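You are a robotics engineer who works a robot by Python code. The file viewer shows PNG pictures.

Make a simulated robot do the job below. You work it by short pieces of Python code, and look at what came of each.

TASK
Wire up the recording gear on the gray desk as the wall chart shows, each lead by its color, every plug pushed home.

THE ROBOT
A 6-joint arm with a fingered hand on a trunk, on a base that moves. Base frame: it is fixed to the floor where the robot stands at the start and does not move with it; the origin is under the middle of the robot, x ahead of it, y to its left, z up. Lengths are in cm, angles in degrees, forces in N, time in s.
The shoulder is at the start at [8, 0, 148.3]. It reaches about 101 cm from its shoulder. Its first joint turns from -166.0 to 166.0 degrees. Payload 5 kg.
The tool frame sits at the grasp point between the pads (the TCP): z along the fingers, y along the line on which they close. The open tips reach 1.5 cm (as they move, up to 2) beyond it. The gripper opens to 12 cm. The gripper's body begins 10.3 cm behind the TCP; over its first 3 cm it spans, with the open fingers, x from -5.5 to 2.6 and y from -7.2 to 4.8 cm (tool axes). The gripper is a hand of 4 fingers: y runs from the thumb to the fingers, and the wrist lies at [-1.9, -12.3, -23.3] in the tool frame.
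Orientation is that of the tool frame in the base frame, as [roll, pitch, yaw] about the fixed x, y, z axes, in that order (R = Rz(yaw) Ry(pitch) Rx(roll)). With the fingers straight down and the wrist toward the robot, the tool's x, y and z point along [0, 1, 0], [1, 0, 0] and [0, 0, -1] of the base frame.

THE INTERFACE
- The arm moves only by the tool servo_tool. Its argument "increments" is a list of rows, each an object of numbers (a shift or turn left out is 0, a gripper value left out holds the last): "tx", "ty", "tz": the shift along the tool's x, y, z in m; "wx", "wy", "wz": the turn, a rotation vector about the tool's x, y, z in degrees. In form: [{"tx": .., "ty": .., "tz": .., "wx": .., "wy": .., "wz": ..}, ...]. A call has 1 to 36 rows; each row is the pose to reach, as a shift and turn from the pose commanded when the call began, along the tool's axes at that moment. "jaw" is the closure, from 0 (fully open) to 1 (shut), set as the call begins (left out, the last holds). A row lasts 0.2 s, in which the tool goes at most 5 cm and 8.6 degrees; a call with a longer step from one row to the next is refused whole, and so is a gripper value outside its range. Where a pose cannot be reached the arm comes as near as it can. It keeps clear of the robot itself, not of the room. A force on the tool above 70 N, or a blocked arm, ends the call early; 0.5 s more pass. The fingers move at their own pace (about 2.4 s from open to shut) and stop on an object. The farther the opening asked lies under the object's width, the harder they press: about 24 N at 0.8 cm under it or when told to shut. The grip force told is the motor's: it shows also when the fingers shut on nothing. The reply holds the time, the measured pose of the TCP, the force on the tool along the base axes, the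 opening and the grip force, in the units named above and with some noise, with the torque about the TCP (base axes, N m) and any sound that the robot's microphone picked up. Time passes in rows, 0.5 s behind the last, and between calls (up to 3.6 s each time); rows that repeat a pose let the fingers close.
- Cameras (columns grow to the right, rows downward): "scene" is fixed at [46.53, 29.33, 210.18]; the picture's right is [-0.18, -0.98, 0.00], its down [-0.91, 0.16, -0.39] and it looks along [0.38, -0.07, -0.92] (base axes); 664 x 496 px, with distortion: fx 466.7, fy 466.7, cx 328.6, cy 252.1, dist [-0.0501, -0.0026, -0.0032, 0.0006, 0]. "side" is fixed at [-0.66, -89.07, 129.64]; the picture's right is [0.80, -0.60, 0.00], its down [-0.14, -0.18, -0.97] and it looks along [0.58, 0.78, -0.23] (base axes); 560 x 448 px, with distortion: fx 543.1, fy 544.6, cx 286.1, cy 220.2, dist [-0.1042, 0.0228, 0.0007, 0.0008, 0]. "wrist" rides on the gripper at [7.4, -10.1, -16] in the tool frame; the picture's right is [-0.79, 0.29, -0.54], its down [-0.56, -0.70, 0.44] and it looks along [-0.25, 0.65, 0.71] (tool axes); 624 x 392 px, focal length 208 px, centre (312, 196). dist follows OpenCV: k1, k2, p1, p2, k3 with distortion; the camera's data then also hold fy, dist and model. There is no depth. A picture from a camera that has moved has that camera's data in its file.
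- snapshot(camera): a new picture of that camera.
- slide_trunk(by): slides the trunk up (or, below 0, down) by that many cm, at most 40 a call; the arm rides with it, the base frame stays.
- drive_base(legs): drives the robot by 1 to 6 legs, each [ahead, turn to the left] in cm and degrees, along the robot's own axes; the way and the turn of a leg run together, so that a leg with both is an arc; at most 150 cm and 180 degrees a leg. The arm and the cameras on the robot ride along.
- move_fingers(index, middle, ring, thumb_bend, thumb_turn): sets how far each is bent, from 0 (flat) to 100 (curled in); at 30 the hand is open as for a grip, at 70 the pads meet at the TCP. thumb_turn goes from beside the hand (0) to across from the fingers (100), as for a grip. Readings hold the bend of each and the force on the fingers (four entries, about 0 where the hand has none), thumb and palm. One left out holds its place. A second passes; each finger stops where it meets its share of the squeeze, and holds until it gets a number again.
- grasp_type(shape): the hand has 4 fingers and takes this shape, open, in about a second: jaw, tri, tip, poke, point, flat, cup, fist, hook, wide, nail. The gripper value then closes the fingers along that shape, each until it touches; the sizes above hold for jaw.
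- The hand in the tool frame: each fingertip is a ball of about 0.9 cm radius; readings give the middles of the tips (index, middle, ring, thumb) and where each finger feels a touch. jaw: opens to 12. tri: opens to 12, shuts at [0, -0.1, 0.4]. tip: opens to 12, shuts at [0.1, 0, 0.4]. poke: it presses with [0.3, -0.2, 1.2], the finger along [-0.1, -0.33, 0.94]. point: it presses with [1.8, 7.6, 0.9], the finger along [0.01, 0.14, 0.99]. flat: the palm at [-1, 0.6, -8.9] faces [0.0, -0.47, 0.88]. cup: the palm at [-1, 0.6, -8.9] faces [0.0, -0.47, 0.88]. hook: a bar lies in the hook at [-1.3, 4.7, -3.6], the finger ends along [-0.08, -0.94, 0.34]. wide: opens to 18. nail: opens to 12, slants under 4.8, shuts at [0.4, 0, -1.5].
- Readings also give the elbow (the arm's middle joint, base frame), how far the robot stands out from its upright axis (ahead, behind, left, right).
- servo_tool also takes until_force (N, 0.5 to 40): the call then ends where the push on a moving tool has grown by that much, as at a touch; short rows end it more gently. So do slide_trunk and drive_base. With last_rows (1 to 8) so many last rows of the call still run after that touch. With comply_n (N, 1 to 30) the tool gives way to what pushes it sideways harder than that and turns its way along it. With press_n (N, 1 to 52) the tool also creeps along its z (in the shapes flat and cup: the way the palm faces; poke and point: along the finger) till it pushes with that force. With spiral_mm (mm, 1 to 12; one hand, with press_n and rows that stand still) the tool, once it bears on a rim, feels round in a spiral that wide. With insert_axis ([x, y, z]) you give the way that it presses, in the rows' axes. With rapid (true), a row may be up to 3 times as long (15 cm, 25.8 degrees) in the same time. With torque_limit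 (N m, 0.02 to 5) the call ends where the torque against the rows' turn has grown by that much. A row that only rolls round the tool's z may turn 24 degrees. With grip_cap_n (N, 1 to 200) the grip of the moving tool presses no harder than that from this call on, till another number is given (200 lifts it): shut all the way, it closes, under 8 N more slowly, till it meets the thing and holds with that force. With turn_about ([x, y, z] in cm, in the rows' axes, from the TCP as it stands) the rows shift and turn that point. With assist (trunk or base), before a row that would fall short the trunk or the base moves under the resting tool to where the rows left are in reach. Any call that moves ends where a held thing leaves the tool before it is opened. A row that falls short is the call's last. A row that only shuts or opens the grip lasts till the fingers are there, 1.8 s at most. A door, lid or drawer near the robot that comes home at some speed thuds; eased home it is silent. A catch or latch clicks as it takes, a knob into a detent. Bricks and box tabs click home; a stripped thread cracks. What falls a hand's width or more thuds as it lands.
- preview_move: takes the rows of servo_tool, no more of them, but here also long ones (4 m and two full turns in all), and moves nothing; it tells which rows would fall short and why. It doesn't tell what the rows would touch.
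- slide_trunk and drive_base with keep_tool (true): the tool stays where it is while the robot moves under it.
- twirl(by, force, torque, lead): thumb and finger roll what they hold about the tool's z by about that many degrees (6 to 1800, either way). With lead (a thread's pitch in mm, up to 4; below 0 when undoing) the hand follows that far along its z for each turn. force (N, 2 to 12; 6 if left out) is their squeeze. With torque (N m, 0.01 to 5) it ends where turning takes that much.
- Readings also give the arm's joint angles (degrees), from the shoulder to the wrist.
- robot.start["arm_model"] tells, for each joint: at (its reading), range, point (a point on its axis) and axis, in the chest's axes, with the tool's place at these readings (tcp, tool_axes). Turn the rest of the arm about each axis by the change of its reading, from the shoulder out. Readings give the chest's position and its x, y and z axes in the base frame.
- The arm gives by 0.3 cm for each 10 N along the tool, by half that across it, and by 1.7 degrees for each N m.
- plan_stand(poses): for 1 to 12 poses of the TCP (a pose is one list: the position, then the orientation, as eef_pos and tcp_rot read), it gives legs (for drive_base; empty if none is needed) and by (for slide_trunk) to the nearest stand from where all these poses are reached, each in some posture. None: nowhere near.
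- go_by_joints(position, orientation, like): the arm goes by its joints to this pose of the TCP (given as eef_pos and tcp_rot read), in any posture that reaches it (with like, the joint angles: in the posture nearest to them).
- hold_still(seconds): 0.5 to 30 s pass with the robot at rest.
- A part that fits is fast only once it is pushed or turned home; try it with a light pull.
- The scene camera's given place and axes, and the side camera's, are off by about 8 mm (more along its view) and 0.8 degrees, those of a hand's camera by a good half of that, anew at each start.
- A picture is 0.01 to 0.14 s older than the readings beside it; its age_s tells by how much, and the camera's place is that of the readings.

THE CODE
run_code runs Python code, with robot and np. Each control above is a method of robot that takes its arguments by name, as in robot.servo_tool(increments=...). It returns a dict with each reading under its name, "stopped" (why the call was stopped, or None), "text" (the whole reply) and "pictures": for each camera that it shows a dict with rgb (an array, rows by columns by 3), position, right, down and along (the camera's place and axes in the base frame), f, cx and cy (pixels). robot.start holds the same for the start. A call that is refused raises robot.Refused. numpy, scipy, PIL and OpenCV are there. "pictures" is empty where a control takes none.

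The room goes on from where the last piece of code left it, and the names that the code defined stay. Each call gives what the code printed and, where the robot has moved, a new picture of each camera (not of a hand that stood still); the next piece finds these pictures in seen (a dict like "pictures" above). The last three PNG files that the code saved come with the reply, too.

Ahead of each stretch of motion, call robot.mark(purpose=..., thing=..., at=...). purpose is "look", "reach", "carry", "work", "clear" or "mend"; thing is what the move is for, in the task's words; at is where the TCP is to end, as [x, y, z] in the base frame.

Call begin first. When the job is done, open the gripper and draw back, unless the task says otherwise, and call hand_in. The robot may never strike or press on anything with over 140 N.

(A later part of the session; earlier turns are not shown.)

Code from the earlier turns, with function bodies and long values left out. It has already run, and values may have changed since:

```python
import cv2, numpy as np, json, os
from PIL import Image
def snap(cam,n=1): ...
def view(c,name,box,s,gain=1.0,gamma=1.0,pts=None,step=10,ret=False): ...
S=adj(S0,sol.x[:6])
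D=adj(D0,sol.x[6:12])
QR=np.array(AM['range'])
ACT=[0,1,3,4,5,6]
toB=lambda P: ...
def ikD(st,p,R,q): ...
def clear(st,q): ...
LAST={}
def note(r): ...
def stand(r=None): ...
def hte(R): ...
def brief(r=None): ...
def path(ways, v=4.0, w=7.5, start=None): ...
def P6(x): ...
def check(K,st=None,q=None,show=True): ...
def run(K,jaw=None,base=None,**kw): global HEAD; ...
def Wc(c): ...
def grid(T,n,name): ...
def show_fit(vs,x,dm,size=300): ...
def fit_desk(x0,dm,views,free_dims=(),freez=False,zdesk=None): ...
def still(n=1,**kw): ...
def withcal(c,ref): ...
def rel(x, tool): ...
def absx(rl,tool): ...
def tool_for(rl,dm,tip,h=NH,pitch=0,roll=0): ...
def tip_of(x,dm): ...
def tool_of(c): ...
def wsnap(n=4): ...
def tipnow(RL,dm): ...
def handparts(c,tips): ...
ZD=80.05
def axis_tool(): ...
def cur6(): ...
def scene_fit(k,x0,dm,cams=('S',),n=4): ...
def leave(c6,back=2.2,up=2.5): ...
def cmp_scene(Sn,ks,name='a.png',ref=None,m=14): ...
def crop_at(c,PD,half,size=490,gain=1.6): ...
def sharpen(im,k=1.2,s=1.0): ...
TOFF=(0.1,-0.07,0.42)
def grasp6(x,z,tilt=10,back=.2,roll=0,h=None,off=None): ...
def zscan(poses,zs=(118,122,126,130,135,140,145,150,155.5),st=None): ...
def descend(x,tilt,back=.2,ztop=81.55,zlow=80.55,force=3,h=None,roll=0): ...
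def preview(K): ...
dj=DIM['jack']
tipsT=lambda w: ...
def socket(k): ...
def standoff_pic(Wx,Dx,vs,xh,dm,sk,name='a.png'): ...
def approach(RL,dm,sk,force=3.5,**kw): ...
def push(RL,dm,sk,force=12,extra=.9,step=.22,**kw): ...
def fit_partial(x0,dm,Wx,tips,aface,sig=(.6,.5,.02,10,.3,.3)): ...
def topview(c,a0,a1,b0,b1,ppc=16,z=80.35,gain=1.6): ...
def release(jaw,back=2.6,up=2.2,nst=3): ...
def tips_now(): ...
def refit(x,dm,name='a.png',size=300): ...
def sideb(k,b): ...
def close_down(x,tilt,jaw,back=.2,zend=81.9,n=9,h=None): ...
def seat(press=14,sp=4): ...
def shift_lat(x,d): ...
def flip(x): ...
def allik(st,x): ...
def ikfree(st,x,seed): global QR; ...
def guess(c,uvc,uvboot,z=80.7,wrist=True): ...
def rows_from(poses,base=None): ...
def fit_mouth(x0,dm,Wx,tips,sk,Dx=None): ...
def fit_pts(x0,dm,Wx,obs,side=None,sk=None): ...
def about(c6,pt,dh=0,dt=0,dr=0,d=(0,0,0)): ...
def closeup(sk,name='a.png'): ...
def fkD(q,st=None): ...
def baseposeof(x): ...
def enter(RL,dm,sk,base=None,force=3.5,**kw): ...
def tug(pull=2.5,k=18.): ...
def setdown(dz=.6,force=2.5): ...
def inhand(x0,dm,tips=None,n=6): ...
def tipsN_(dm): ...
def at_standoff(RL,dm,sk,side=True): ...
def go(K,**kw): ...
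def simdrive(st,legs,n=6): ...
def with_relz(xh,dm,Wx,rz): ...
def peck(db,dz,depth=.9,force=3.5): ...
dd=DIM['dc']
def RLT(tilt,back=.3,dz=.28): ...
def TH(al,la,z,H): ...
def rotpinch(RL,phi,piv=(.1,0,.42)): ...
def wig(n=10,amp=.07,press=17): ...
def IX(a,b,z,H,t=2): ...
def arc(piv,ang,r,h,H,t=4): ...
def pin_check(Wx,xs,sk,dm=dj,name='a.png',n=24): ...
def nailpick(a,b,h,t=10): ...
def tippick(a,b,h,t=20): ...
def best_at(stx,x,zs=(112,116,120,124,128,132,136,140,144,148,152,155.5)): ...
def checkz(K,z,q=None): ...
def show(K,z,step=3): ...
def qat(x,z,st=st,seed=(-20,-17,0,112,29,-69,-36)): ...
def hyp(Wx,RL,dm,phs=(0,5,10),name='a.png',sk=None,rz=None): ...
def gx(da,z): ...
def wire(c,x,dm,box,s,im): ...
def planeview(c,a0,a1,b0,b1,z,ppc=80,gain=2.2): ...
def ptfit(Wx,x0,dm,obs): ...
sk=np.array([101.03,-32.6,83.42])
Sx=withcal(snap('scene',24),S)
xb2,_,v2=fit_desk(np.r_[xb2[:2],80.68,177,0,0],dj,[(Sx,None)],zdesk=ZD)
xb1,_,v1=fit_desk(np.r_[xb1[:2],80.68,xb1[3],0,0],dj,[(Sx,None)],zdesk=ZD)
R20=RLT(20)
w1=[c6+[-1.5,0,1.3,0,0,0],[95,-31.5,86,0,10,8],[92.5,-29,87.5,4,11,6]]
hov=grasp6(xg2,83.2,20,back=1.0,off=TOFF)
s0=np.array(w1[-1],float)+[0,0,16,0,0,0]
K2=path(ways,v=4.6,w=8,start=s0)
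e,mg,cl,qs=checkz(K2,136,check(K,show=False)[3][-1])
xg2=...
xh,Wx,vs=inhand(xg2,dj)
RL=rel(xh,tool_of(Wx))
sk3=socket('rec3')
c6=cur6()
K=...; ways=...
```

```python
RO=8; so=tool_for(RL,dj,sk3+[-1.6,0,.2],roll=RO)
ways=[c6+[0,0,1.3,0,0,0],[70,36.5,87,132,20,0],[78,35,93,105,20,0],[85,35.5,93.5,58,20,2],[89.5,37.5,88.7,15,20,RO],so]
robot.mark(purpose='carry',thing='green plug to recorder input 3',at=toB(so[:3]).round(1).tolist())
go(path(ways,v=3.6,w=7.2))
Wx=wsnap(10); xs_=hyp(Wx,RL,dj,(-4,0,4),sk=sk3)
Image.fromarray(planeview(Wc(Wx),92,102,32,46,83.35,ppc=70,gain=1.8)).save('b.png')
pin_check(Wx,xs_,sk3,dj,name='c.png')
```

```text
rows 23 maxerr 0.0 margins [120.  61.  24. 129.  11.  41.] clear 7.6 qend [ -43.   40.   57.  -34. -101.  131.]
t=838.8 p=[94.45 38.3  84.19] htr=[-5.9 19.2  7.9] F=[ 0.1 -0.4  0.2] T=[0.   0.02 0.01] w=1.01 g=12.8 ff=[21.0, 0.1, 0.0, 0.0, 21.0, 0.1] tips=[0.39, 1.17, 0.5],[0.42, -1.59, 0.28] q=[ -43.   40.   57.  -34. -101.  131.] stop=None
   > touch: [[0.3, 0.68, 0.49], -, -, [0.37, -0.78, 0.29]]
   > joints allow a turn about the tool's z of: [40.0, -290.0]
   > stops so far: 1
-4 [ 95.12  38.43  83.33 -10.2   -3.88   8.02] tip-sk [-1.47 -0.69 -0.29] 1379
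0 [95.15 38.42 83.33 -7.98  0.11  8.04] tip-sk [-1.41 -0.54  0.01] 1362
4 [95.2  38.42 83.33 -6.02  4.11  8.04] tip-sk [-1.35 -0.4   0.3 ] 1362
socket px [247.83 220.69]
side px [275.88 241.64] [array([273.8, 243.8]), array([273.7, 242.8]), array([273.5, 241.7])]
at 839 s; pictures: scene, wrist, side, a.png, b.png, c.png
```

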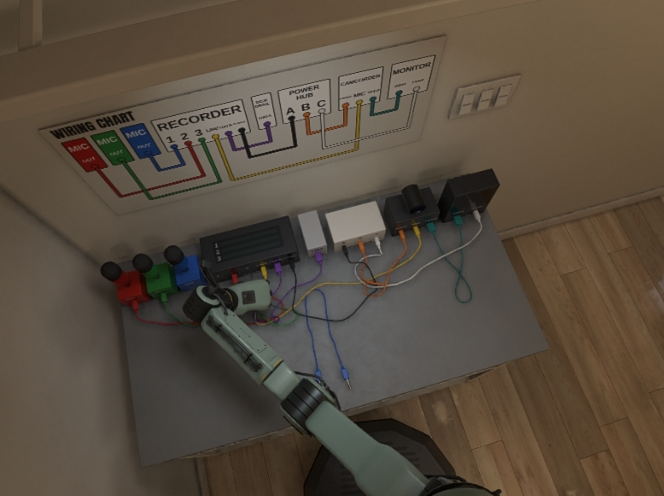

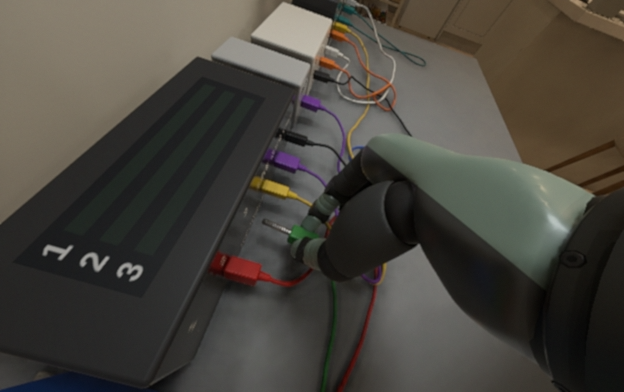

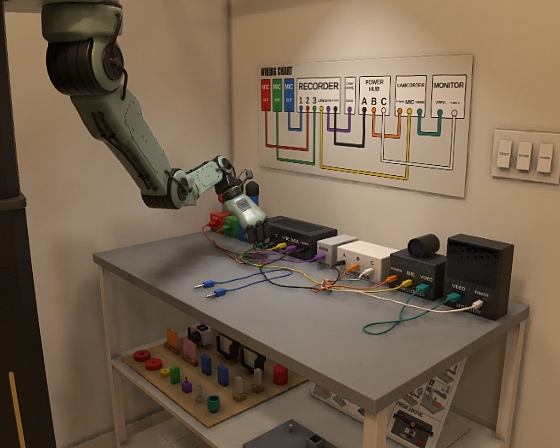

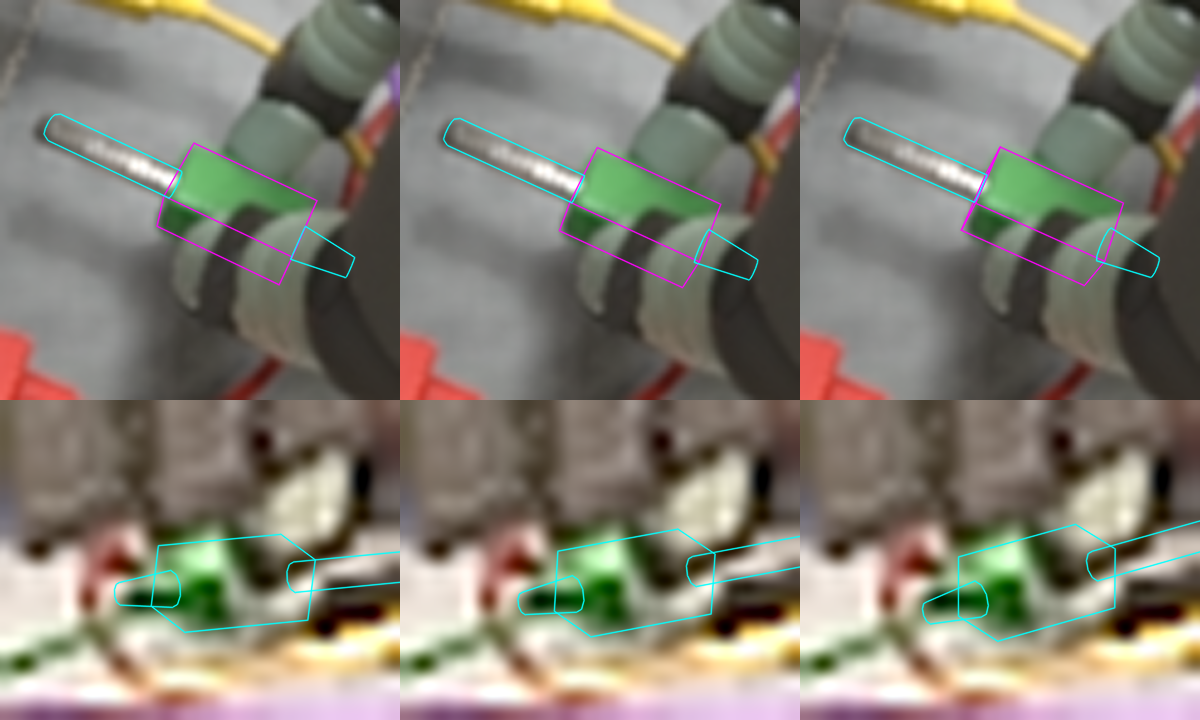

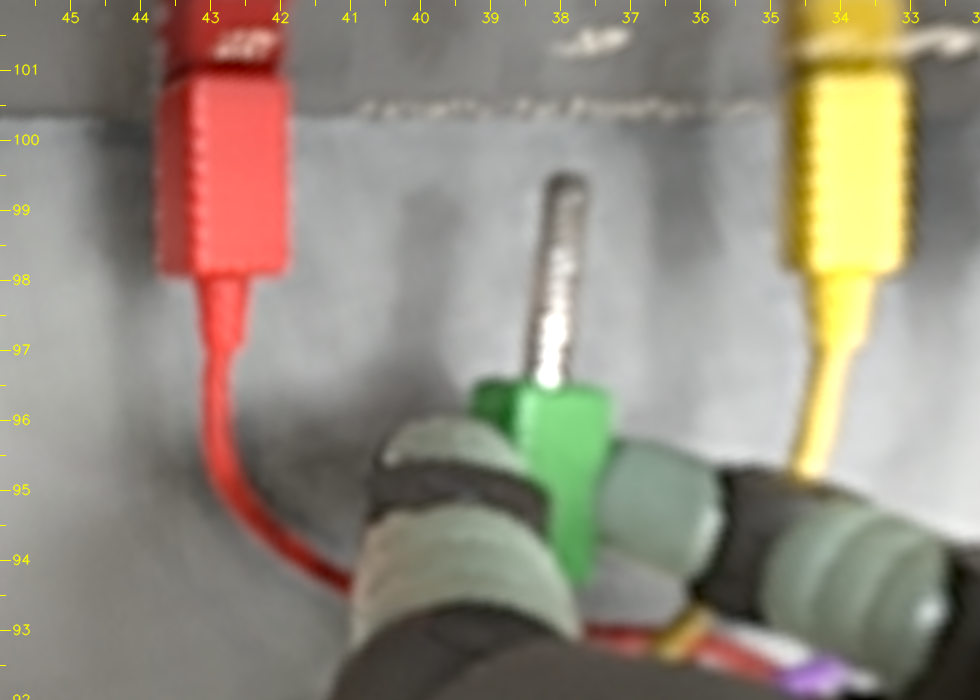

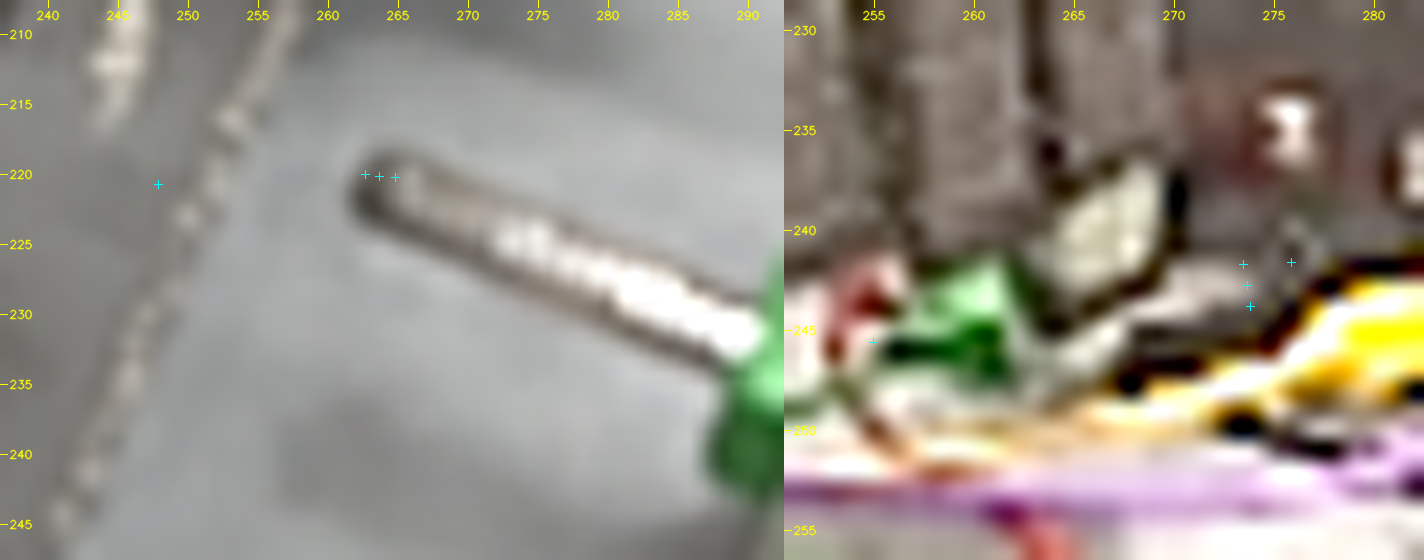

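```python
T_=tool_of(Wx); xh=xs_[1].copy(); xh[3]=-6.8; xh[4]=-1.5; xh[1]+=37.83-tip_of(xh,dj)[1]; print(xh.round(2),tip_of(xh,dj).round(2))
RL=rel(xh,T_); sk=np.array([100.8,38.30,83.40])
robot.mark(purpose='work',thing='green plug into recorder input 3',at=toB(tool_for(RL,dj,sk+[2.9,0,0],roll=RO)[:3]).round(1).tolist())
enter(RL,dj,sk,base=T_,roll=RO)
Wx=wsnap(10); T_=tool_of(Wx); print((tip_of(absx(RL,T_),dj)-sk).round(2))
Image.fromarray(planeview(Wc(Wx),92,102,32,46,83.35,ppc=70,gain=1.8)).save('b.png')
```

```text
[95.15 38.34 83.33 -6.8  -1.5   8.04] [99.4  37.83 83.22]
rows 23 maxerr 0.0 margins [121.  81.  48. 129.  15.  42.] clear 5.9 qend [-41.  43.  50. -35. -92. 126.]
t=843.1 p=[97.15 38.1  84.18] htr=[ 1.2 20.6  8.1] F=[-2.9 -1.2 -0.3] T=[ 0.05  0.04 -0.05] w=1.22 g=17.8 ff=[15.8, 0.1, 0.0, 0.0, 15.3, 0.1] tips=[0.33, 1.29, 0.53],[0.13, -1.52, 0.34] q=[-42.  40.  56. -35. -95. 125.] stop=stopped in row 18: the force on the tool changed by as much as was asked; the commanded pose now lies on the row's line, as far along as the tool got
   > touch: [[0.48, 0.67, 0.39], -, -, [0.09, -0.78, 0.31]]
   > joints allow a turn about the tool's z of: [50.0, -250.0]
   > stops so far: 1
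   > stopped in row 18: the force on the tool changed by as much as was asked; the commanded pose now lies on the row's line, as far along as the tool got
tip-sk [ 1.34 -0.08 -0.08]
[ 1.29 -0.13 -0.13]
at 843 s; pictures: scene, wrist, side, b.png
```

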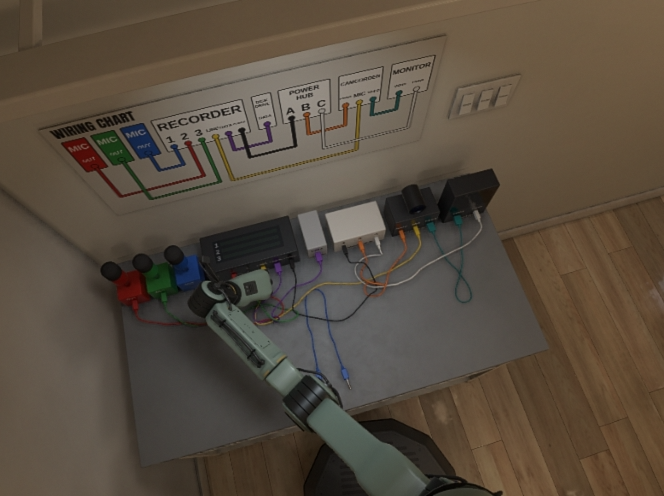

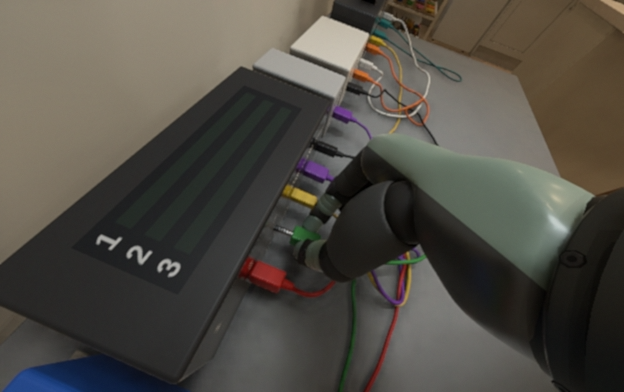

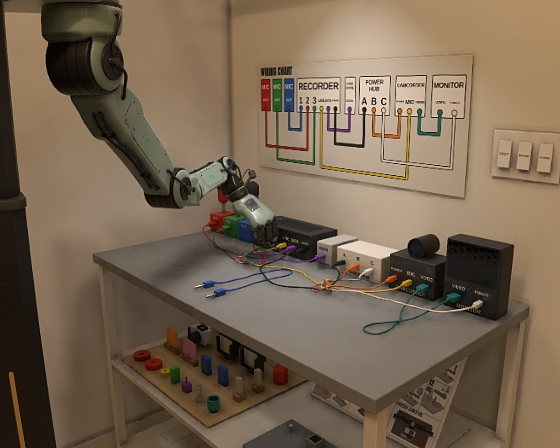

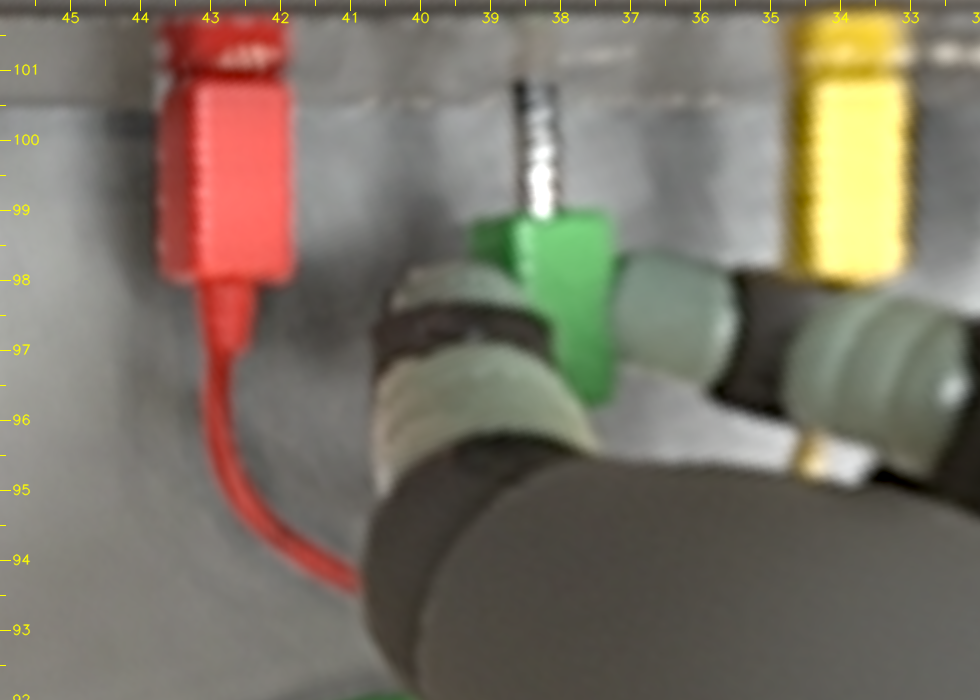

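```python
c6=cur6()
K=np.array([c6+[d,.12*min(1,d/.5),.03,0,0,0] for d in np.arange(.25,1.55,.25)])
run(K,until_force=9); print((tipnow(RL,dj)-sk).round(2))
r=wig(12,.07,18); print((tipnow(RL,dj)-sk).round(2))
Wx=wsnap(10); Image.fromarray(planeview(Wc(Wx),92,102,32,46,83.35,ppc=70,gain=1.8)).save('b.png')
```

```text
t=845.1 p=[98.33 38.26 84.19] htr=[ 0.9 20.2  7.8] F=[ 0.4 -1.2  0. ] T=[-0.01  0.   -0.02] w=1.06 g=23.6 ff=[22.6, 0.0, 0.0, 0.0, 21.9, 0.1] tips=[0.23, 1.27, 0.49],[0.13, -1.52, 0.34] q=[-41.  43.  51. -35. -93. 126.] stop=stopped in row 6: the force on the tool changed by as much as was asked; the commanded pose now lies on the row's line, as far along as the tool got
   > touch: [[0.18, 0.69, 0.39], -, -, [0.11, -0.84, 0.31]]
   > joints allow a turn about the tool's z of: [40.0, -240.0]
   > stops so far: 1
   > stopped in row 6: the force on the tool changed by as much as was asked; the commanded pose now lies on the row's line, as far along as the tool got
[ 2.52  0.07 -0.1 ]
t=847.8 p=[99.3  38.31 84.19] htr=[ 1.3 20.4  8. ] F=[-18.   -1.3   2.6] T=[-0.01  0.07 -0.12] w=1.03 g=24.2 ff=[22.5, 0.1, 0.1, 0.1, 22.0, 0.0] tips=[0.18, 1.32, 0.48],[-0.1, -1.39, 0.29] q=[-40.  45.  47. -34. -91. 126.] stop=None
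   > touch: [[0.19, 0.91, 0.45], -, -, [-0.11, -0.66, 0.33]]
   > joints allow a turn about the tool's z of: [20.0, -220.0]
   > heard: snap
   > stops so far: 1
[ 3.49  0.15 -0.09]
at 848 s; pictures: scene, wrist, side, b.png
```

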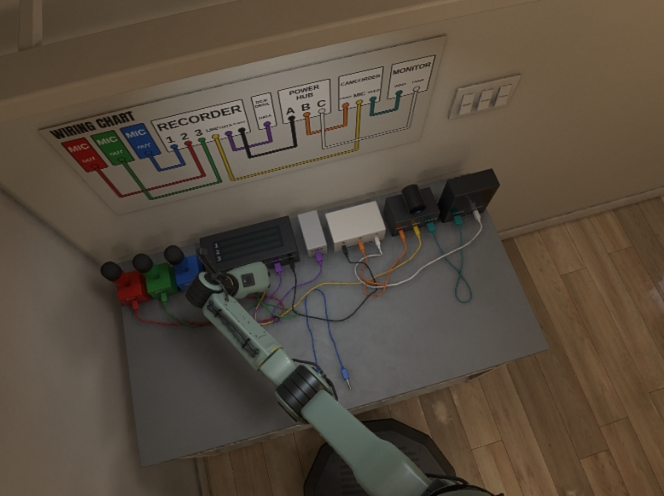

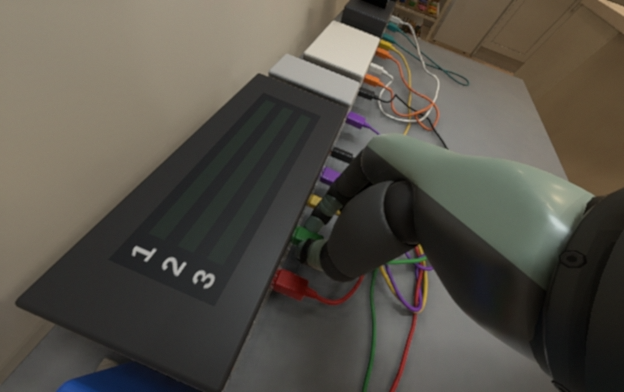

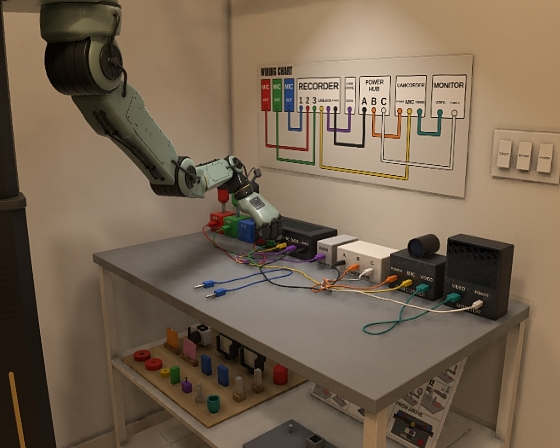

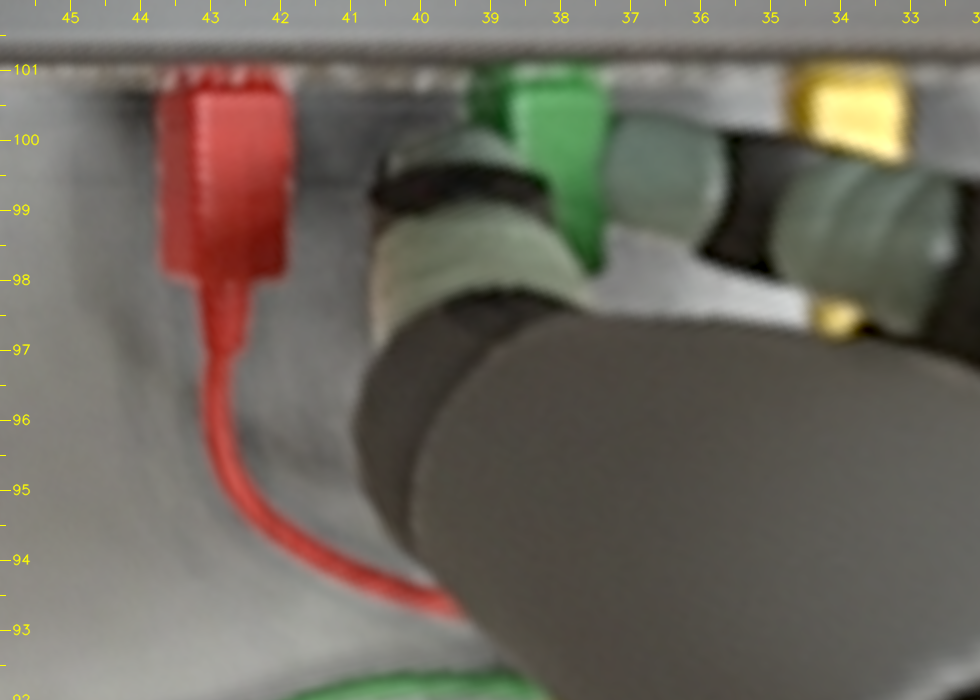

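```python
robot.mark(purpose='work',thing='green plug in recorder input 3: light pull',at=toB(cur6()[:3]-[1,0,0]).round(1).tolist())
tug(3.0,17.); print((tipnow(RL,dj)-sk).round(2))
print(QR[ACT].round(0)); s_=stand()
for (a,b) in ((66.5,26.3),(65.2,19.2),(72,26),(72,35)):
    for z in (136,145,155):
        q=np.array([-22,-3,0,117,35,-91,-23.]); o=[]
        for h in (140,160,175,185,200,215,230,250):
            q,e=ikD((s_[0],s_[1],s_[2],z),*P6(tippick(a,b,h)),q); o.append(f"{h}:{'' if e<.05 else 'X'}{q[[1,3,5,6]].round().astype(int).tolist()}")
        print(a,b,z,' '.join(o))
for k,ros in (('rec1',(8,14,20)),('micB',(14,20,26))):
    for tl in (20,28):
        for ro in ros:
            o=[]
            for z in (116,120,124,128,132,136):
                q=np.array([-45,50,0,45,-30,-95,125.]); qs=[]
                for d in (-1.6,3.7):
                    q,e=ikD((s_[0],s_[1],s_[2],z),*P6(tool_for(RLT(tl),dj,socket(k)+[d,0,0],roll=ro)),q); qs.append((q.copy(),e))
                o.append(f"{z}:{'' if max(x[1] for x in qs)<.05 else 'X'}J4={qs[1][0][3]:.0f},J6={qs[0][0][5]:.0f},c={min(clear((s_[0],s_[1],s_[2],z),x[0]) for x in qs):.0f}")
            print(k,tl,ro,' '.join(o))
```

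```text
t=849.0 p=[99.15 38.27 84.33] htr=[ 1.4 20.6  8.1] F=[ 1.3 -1.3 -1.4] T=[ 0.05 -0.   -0.04] w=1.11 g=11.8 ff=[11.5, 0.0, 0.1, 0.1, 10.2, 0.1] tips=[0.18, 1.32, 0.48],[0.08, -1.45, 0.3] q=[-41.  44.  49. -34. -92. 126.] stop=None
   > touch: [[0.2, 0.83, 0.51], -, -, [0.13, -0.71, 0.28]]
   > joints allow a turn about the tool's z of: [30.0, -230.0]
   > stops so far: 1
[3.35 0.11 0.07]
[[-164.  164.]
 [ -66.  124.]
 [   2.  147.]
 [-164.  164.]
 [-115.  115.]
 [-172.  172.]]
66.5 26.3 136 140:[-5, 114, -99, -40] 160:[3, 106, -110, -53] 175:X[8, 100, -115, -62] 185:X[11, 96, -115, -69] 200:X[15, 91, -115, -80] 215:X[18, 87, -115, -91] 230:X[21, 85, -115, -104] 250:X[23, 85, -115, -124]
66.5 26.3 145 140:[-6, 100, -88, -50] 160:[2, 92, -99, -63] 175:[7, 86, -106, -73] 185:[10, 82, -110, -80] 200:X[14, 76, -115, -91] 215:X[17, 72, -115, -102] 230:X[20, 68, -115, -113] 250:X[21, 67, -115, -130]
66.5 26.3 155 140:[-3, 80, -75, -61] 160:[5, 71, -85, -75] 175:[10, 64, -91, -85] 185:[14, 59, -95, -91] 200:[19, 51, -98, -102] 215:[23, 44, -101, -112] 230:[27, 39, -102, -122] 250:[28, 36, -104, -135]
65.2 19.2 136 140:[-4, 114, -107, -48] 160:X[3, 106, -115, -60] 175:X[7, 101, -115, -70] 185:X[10, 98, -115, -77] 200:X[14, 94, -115, -88] 215:X[16, 92, -115, -100] 230:X[18, 91, -115, -113] 250:X[19, 94, -115, -134]
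65.2 19.2 145 140:[-5, 100, -96, -59] 160:[2, 92, -106, -71] 175:[6, 87, -112, -81] 185:X[9, 83, -115, -88] 200:X[12, 79, -115, -98] 215:X[15, 76, -115, -110] 230:X[16, 75, -115, -121] 250:X[16, 75, -115, -138]
65.2 19.2 155 140:[-3, 80, -83, -70] 160:[5, 71, -92, -83] 175:[10, 65, -97, -92] 185:[13, 61, -100, -99] 200:[17, 55, -104, -108] 215:[19, 51, -106, -118] 230:[21, 48, -108, -128] 250:[21, 49, -111, -141]
72 26 136 140:[3, 106, -98, -40] 160:[10, 96, -108, -54] 175:[15, 89, -115, -65] 185:X[19, 85, -115, -72] 200:X[23, 79, -115, -84] 215:X[26, 74, -115, -96] 230:X[29, 71, -115, -110] 250:X[30, 71, -115, -129]
72 26 145 140:[2, 92, -87, -49] 160:[10, 82, -97, -64] 175:[15, 75, -104, -75] 185:[19, 70, -107, -83] 200:[23, 63, -112, -94] 215:X[27, 57, -115, -106] 230:X[29, 53, -115, -118] 250:X[30, 51, -115, -134]
72 26 155 140:[5, 71, -73, -61] 160:[14, 59, -83, -77] 175:[21, 49, -88, -88] 185:[25, 41, -90, -95] 200:[34, 26, -90, -108] 215:X[40, 15, -89, -118] 230:X[36, 25, -98, -125] 250:X[36, 25, -101, -137]
72 35 136 140:[3, 106, -90, -30] 160:[11, 96, -101, -46] 175:[16, 88, -108, -57] 185:[20, 83, -112, -64] 200:X[25, 76, -115, -76] 215:X[29, 69, -115, -88] 230:X[32, 64, -115, -101] 250:X[35, 60, -115, -120]
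72 35 145 140:[2, 92, -78, -39] 160:[10, 82, -90, -56] 175:[16, 73, -97, -67] 185:[20, 68, -101, -75] 200:[26, 59, -105, -87] 215:[31, 50, -109, -99] 230:[35, 42, -111, -111] 250:[39, 36, -113, -126]
72 35 155 140:[5, 71, -65, -52] 160:[14, 59, -76, -68] 175:[22, 47, -81, -81] 185:[27, 37, -83, -89] 200:X[42, 9, -78, -106] 215:X[43, 9, -84, -113] 230:X[44, 9, -88, -121] 250:X[45, 9, -92, -132]
rec1 20 8 116:XJ4=49,J6=-115,c=2 120:J4=45,J6=-114,c=2 124:J4=41,J6=-110,c=2 128:J4=33,J6=-106,c=2 132:J4=14,J6=-100,c=2 136:XJ4=2,J6=-94,c=3
rec1 20 14 116:XJ4=56,J6=-115,c=2 120:J4=53,J6=-114,c=2 124:J4=49,J6=-110,c=2 128:J4=44,J6=-106,c=2 132:J4=36,J6=-100,c=2 136:J4=21,J6=-95,c=2
rec1 20 20 116:XJ4=61,J6=-115,c=3 120:J4=59,J6=-114,c=3 124:J4=56,J6=-110,c=3 128:J4=51,J6=-105,c=3 132:J4=45,J6=-100,c=3 136:J4=37,J6=-94,c=3
rec1 28 8 116:J4=57,J6=-115,c=3 120:J4=54,J6=-111,c=3 124:J4=50,J6=-107,c=3 128:J4=44,J6=-103,c=3 132:J4=35,J6=-98,c=3 136:J4=12,J6=-93,c=3
rec1 28 14 116:J4=63,J6=-115,c=3 120:J4=60,J6=-111,c=4 124:J4=57,J6=-107,c=4 128:J4=52,J6=-103,c=4 132:J4=45,J6=-98,c=4 136:J4=36,J6=-92,c=4
rec1 28 20 116:J4=68,J6=-115,c=2 120:J4=66,J6=-111,c=4 124:J4=62,J6=-106,c=4 128:J4=58,J6=-102,c=4 132:J4=53,J6=-97,c=4 136:J4=45,J6=-91,c=4
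micB 20 14 116:J4=25,J6=-112,c=2 120:J4=12,J6=-108,c=2 124:XJ4=20,J6=-104,c=3 128:XJ4=2,J6=-98,c=3 132:XJ4=29,J6=-91,c=4 136:XJ4=25,J6=-81,c=5
micB 20 20 116:J4=39,J6=-113,c=2 120:J4=36,J6=-109,c=2 124:J4=29,J6=-104,c=2 128:XJ4=12,J6=-99,c=3 132:XJ4=18,J6=-93,c=3 136:XJ4=32,J6=-85,c=5
micB 20 26 116:J4=48,J6=-113,c=3 120:J4=46,J6=-109,c=3 124:J4=41,J6=-104,c=3 128:J4=35,J6=-99,c=3 132:J4=22,J6=-93,c=3 136:XJ4=25,J6=-87,c=4
micB 28 14 116:J4=40,J6=-110,c=4 120:J4=36,J6=-107,c=4 124:J4=28,J6=-102,c=4 128:XJ4=15,J6=-97,c=4 132:XJ4=2,J6=-91,c=5 136:XJ4=25,J6=-83,c=6
micB 28 20 116:J4=49,J6=-111,c=4 120:J4=46,J6=-107,c=4 124:J4=41,J6=-102,c=4 128:J4=33,J6=-97,c=4 132:J4=16,J6=-92,c=4 136:XJ4=2,J6=-85,c=5
micB 28 26 116:J4=56,J6=-110,c=4 120:J4=53,J6=-106,c=4 124:J4=49,J6=-101,c=4 128:J4=44,J6=-97,c=4 132:J4=36,J6=-91,c=4 136:J4=19,J6=-85,c=4
at 849 s; pictures: scene, wrist, side
```

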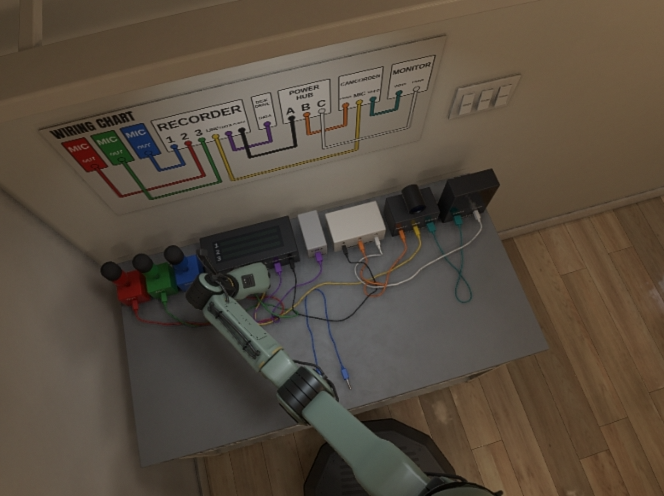

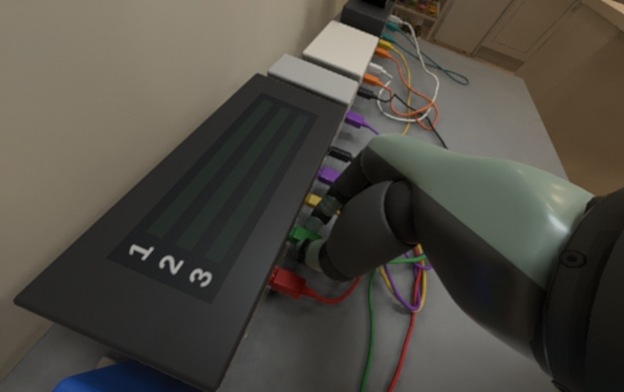

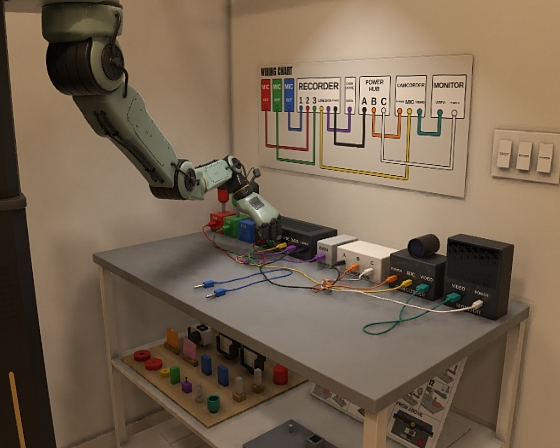

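```python
c6=cur6()
w1=[c6+[-1.3,0,1.3,0,0,0],[95,38,87.5,6,20,7],[92.5,37,89,14,20,6]]
K=path(w1,v=3,w=6); show(K,136)
hov=grasp6(xb2,83.2,20,back=1.0,off=TOFF); s0=np.array(w1[-1],float)+[0,0,19,0,0,0]
ways=[[86,34,104,50,20,3],[77,29.5,95,115,20,0],[70.5,26.8,87.5,162,20,0],hov]
K2=path(ways,v=4.4,w=8.2,start=s0); e,mg,cl,qs=checkz(K2,155,check(K,show=False)[3][-1]); print(qs[:,1].min(),qs[:,5].min(),qs[:,3].min(),LAST['trunk travel left (down, up)'])
if e<.05 and cl>2 and qs[:,1].min()>-12:
    robot.mark(purpose='clear',thing='green plug in recorder input 3',at=toB(np.array(w1[-1][:3])).round(1).tolist())
    run(np.array([c6+[.05,0,0,0,0,0]]*3),jaw=.80)
    go(path(w1,v=3,w=6))
    robot.mark(purpose='reach',thing='blue plug',at=toB(hov[:3]).round(1).tolist())
    brief(note(robot.slide_trunk(by=155-stand()[3])))
    Sx=withcal(snap('scene',12),S)
    xb2,_,v2=fit_desk(xb2,dj,[(Sx,None)],zdesk=ZD); print(xb2.round(2))
    Image.fromarray(topview(Sx,56,104,0,60,ppc=18,gain=1.7)).save('a.png')
```

```text
rows 5 maxerr 0.0 margins [121.  82.  52. 128.  13.  48.] clear 6.5 qend [ -42.   29.   82.  -36. -102.  105.]
   J2min 29.0 J4 54.0 82.0 J6 -102.0
rows 21 maxerr 0.0 margins [122.  64.  37. 123.  15.  71.] clear 15.0 qend [ -9.  10.  67.  38. -94. -83.]
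-2.3720238311107513 -100.44512306048489 67.42715956990483 [-63.8, 20.2]
t=850.9 p=[99.14 38.28 84.3 ] htr=[ 1.4 20.6  8.2] F=[ 0.4 -0.1 -0.2] T=[-0.   -0.01  0.01] w=2.43 g=0.1 ff=[0.0, 0.1, 0.1, 0.0, 0.0, 0.0] tips=[0.09, 2.13, 0.48],[0.0, -2.18, 0.3] q=[-41.  44.  49. -34. -92. 126.] stop=None
   > mean force: [0.2, 0.03, 0.16]
   > joints allow a turn about the tool's z of: [30.0, -230.0]
   > stops so far: 1
rows 5 maxerr 0.0 margins [122.  82.  52. 128.  13.  48.] clear 6.5 qend [ -42.   29.   82.  -36. -102.  105.]
t=852.4 p=[92.43 37.04 88.91] htr=[13.7 19.9  5.9] F=[0.2 0.4 0.6] T=[-0.   -0.03  0.  ] w=2.43 g=0.0 ff=[0.1, 0.0, 0.1, 0.0, 0.0, 0.1] tips=[0.09, 2.13, 0.48],[0.0, -2.18, 0.3] q=[ -42.   30.   82.  -36. -102.  105.] stop=None
   > joints allow a turn about the tool's z of: [30.0, -250.0]
   > stops so far: 1
t=855.3 p=[ 92.51  36.86 108.19] htr=[13.5 19.8  5.9] F=[ 0.2 -0.2  0.7] T=[ 0.01 -0.04  0.03] w=2.43 g=0.0 ff=[0.1, 0.0, 0.1, 0.0, 0.0, 0.0] tips=[0.09, 2.13, 0.48],[0.0, -2.18, 0.3] q=[ -42.   30.   82.  -36. -102.  105.] stop=None
   > stops so far: 1
[ 66.74  26.27  80.68 176.86   0.     0.  ]
at 855 s; pictures: scene, wrist, side, a.png
```

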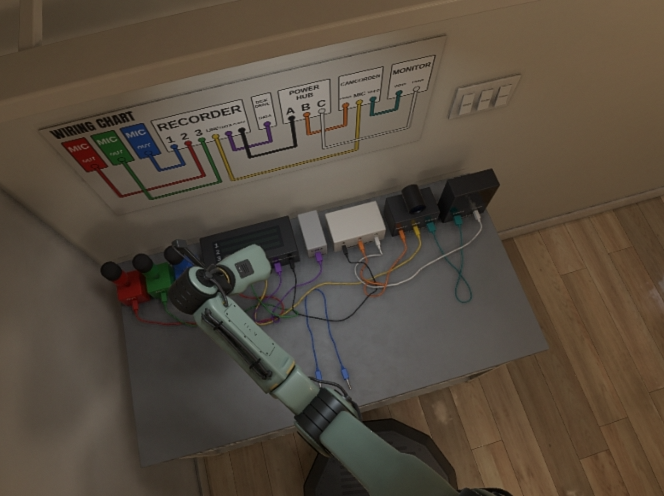

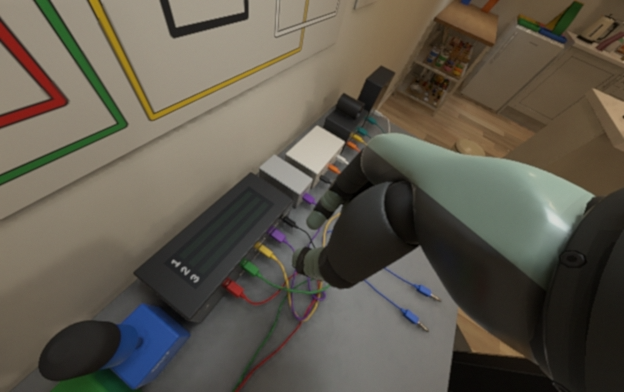

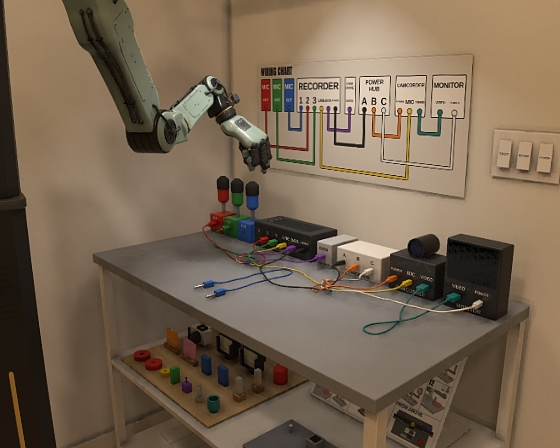

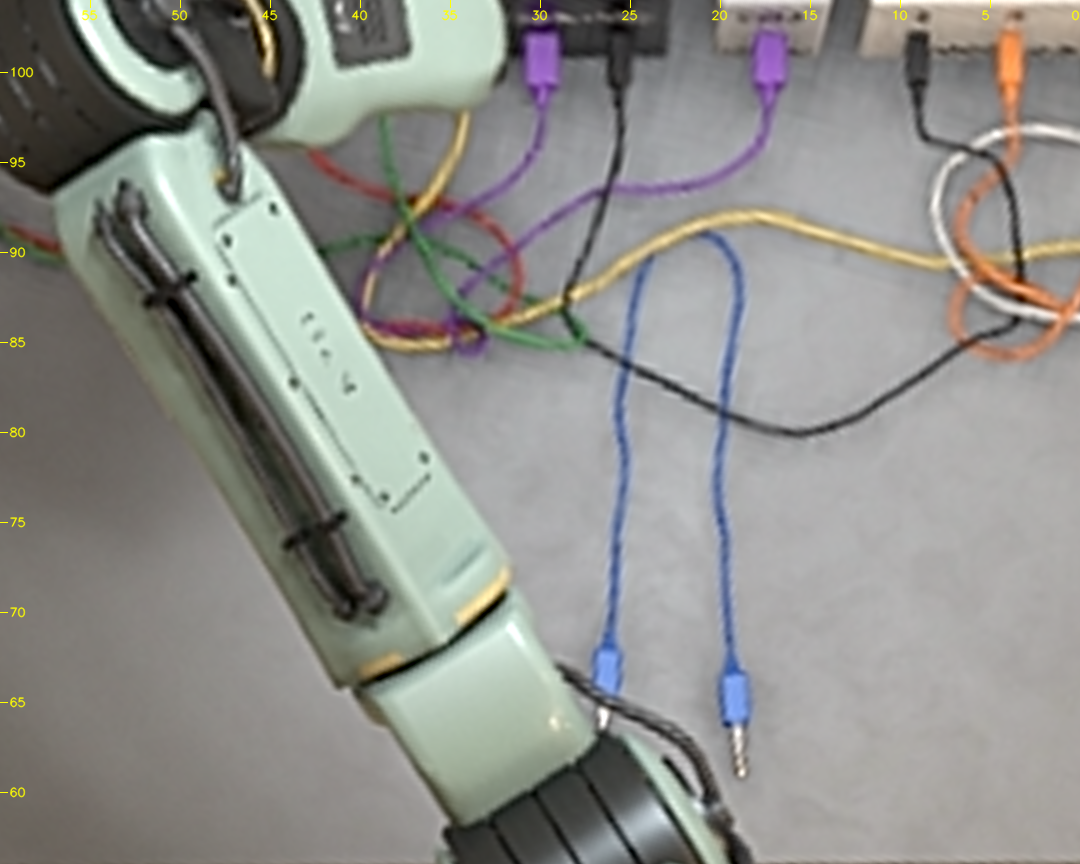

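```python
xb2=np.array([66.55,26.32,80.68,175.3,0,0])
go(path(ways,v=4.4,w=8.2))
xb2,Wx=refit(xb2,dj,name='b.png',size=400)
```

```text
rows 21 maxerr 0.0 margins [122.  64.  38. 123.  14.  71.] clear 15.0 qend [ -9.  11.  67.  38. -94. -83.]
t=860.0 p=[68.1  26.34 83.6 ] htr=[ 1.757e+02  1.990e+01 -1.000e-01] F=[-0.8 -0.6  0.3] T=[ 0.02 -0.03 -0.02] w=2.43 g=0.1 ff=[0.0, 0.1, 0.0, 0.0, 0.0, 0.0] tips=[0.09, 2.13, 0.48],[0.0, -2.18, 0.3] q=[ -9.  11.  66.  38. -94. -83.] stop=None
   > joints allow a turn about the tool's z of: [220.0, -50.0]
   > stops so far: 1
refit [ 66.57  26.37  80.68 174.64   0.     0.  ] moved [ 0.02  0.05 -0.66]
at 860 s; pictures: scene, wrist, side, b.png
```

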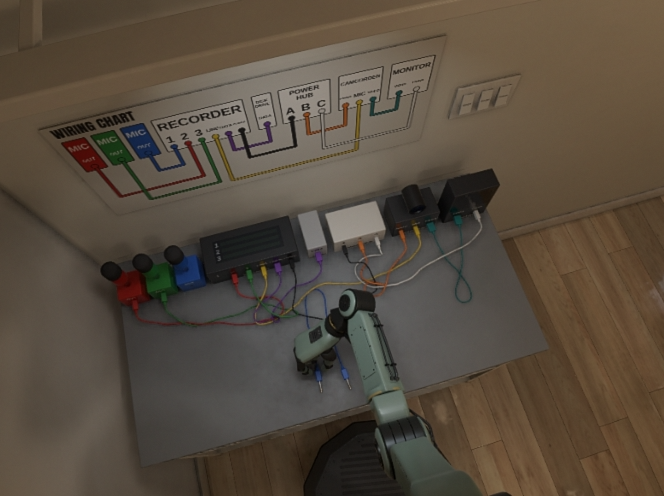

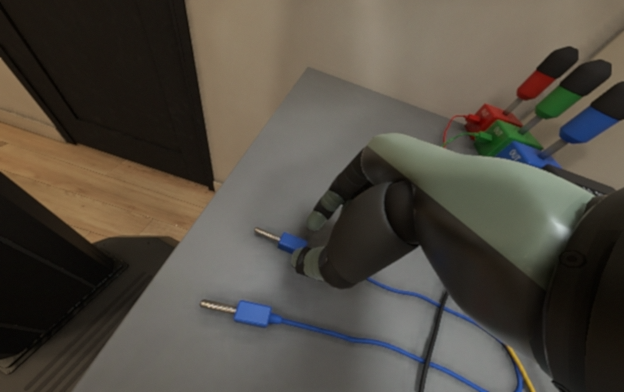

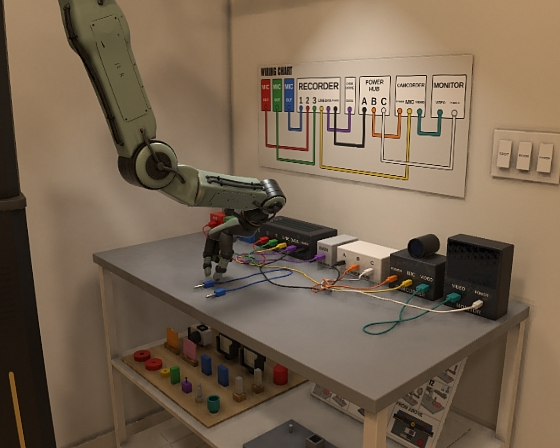

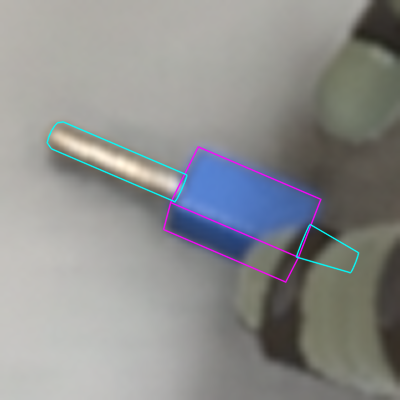

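```python
descend(xb2,20,back=.3,ztop=81.75,zlow=80.75)
still(3,jaw=1.0,press_n=3,grip_cap_n=200)
xh,Wx,vs=inhand(xb2,dj); RL=rel(xh,tool_of(Wx)); print(xh.round(2),RL[0].round(2))
grid(show_fit(vs,xh,dj,300),1,'b.png')
sk1=socket('rec1'); RO=8; so=tool_for(RL,dj,sk1+[-1.6,0,.2],roll=RO); c6=cur6()
if LAST['gripper_width']>.8:
    robot.mark(purpose='carry',thing='blue plug to recorder input 1',at=toB(so[:3]).round(1).tolist())
    go(path([c6+[0,0,1.3,0,0,0],[68,29,85.5,165,20,0],[71.5,38,89,133,20,0],[77,47,94,105,20,0]],v=2.2,w=6))
    Sx=withcal(snap('scene',12),S); Image.fromarray(topview(Sx,54,104,0,60,ppc=18,gain=1.7)).save('a.png')
    Dx=withcal(snap('side',12),D); view(Dx,'c.png',(150,180,370,320),6,1.8,.75,step=20)
```

```text
t=862.4 p=[66.87 26.33 81.64] htr=[174.4  19.8   0. ] F=[0.5 1.  0.4] T=[ 0.01 -0.03  0.02] w=2.45 g=0.1 ff=[0.0, 0.0, 0.0, 0.0, 0.6, 0.0] tips=[0.09, 2.13, 0.48],[0.0, -2.18, 0.3] q=[ -9.  10.  65.  38. -91. -84.] stop=stopped in row 9: the force on the tool changed by as much as was asked; the commanded pose now lies on the row's line, as far along as the tool got
   > touch: [-, -, -, [-0.68, -2.47, 1.44]]
   > joints allow a turn about the tool's z of: [210.0, -40.0]
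   > stops so far: 1
   > stopped in row 9: the force on the tool changed by as much as was asked; the commanded pose now lies on the row's line, as far along as the tool got
t=864.7 p=[66.79 26.29 81.56] htr=[174.4  19.8   0. ] F=[-0.2  0.6  3. ] T=[-0.03 -0.01 -0.02] w=1.02 g=23.8 ff=[23.7, 0.1, 0.1, 0.0, 26.5, 0.0] tips=[0.27, 1.13, 0.47],[-0.07, -1.49, 0.22] q=[ -9.  10.  65.  38. -91. -84.] stop=None
   > mean force: [-0.04, -0.19, 3.0]
   > touch: [[0.16, 0.55, 0.35], -, -, [-0.09, -0.93, 0.4]]
   > joints allow a turn about the tool's z of: [210.0, -40.0]
   > stops so far: 1
[ 66.51  26.07  80.68 179.36   0.     0.  ] [-0.1  -0.26  0.89]
rows 15 maxerr 0.0 margins [124.  65.  52. 122.  22.  89.] clear 14.1 qend [-40.   3.  95.   8. -57.  20.]
t=868.2 p=[77.2  46.95 93.83] htr=[ 1.051e+02  2.010e+01 -1.000e-01] F=[ 0.5 -0.8 -0.9] T=[-0.01  0.    0.02] w=0.83 g=10.9 ff=[14.0, 0.0, 0.0, 0.0, 14.0, 0.1] tips=[0.27, 1.13, 0.47],[-0.05, -1.65, 0.27] q=[-40.   3.  94.   8. -57.  20.] stop=None
   > touch: [[0.18, 0.54, 0.54], -, -, [0.14, -0.89, 0.27]]
   > joints allow a turn about the tool's z of: [160.0, -140.0]
   > stops so far: 1
at 869 s; pictures: scene, wrist, side, b.png, a.png, c.png
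```

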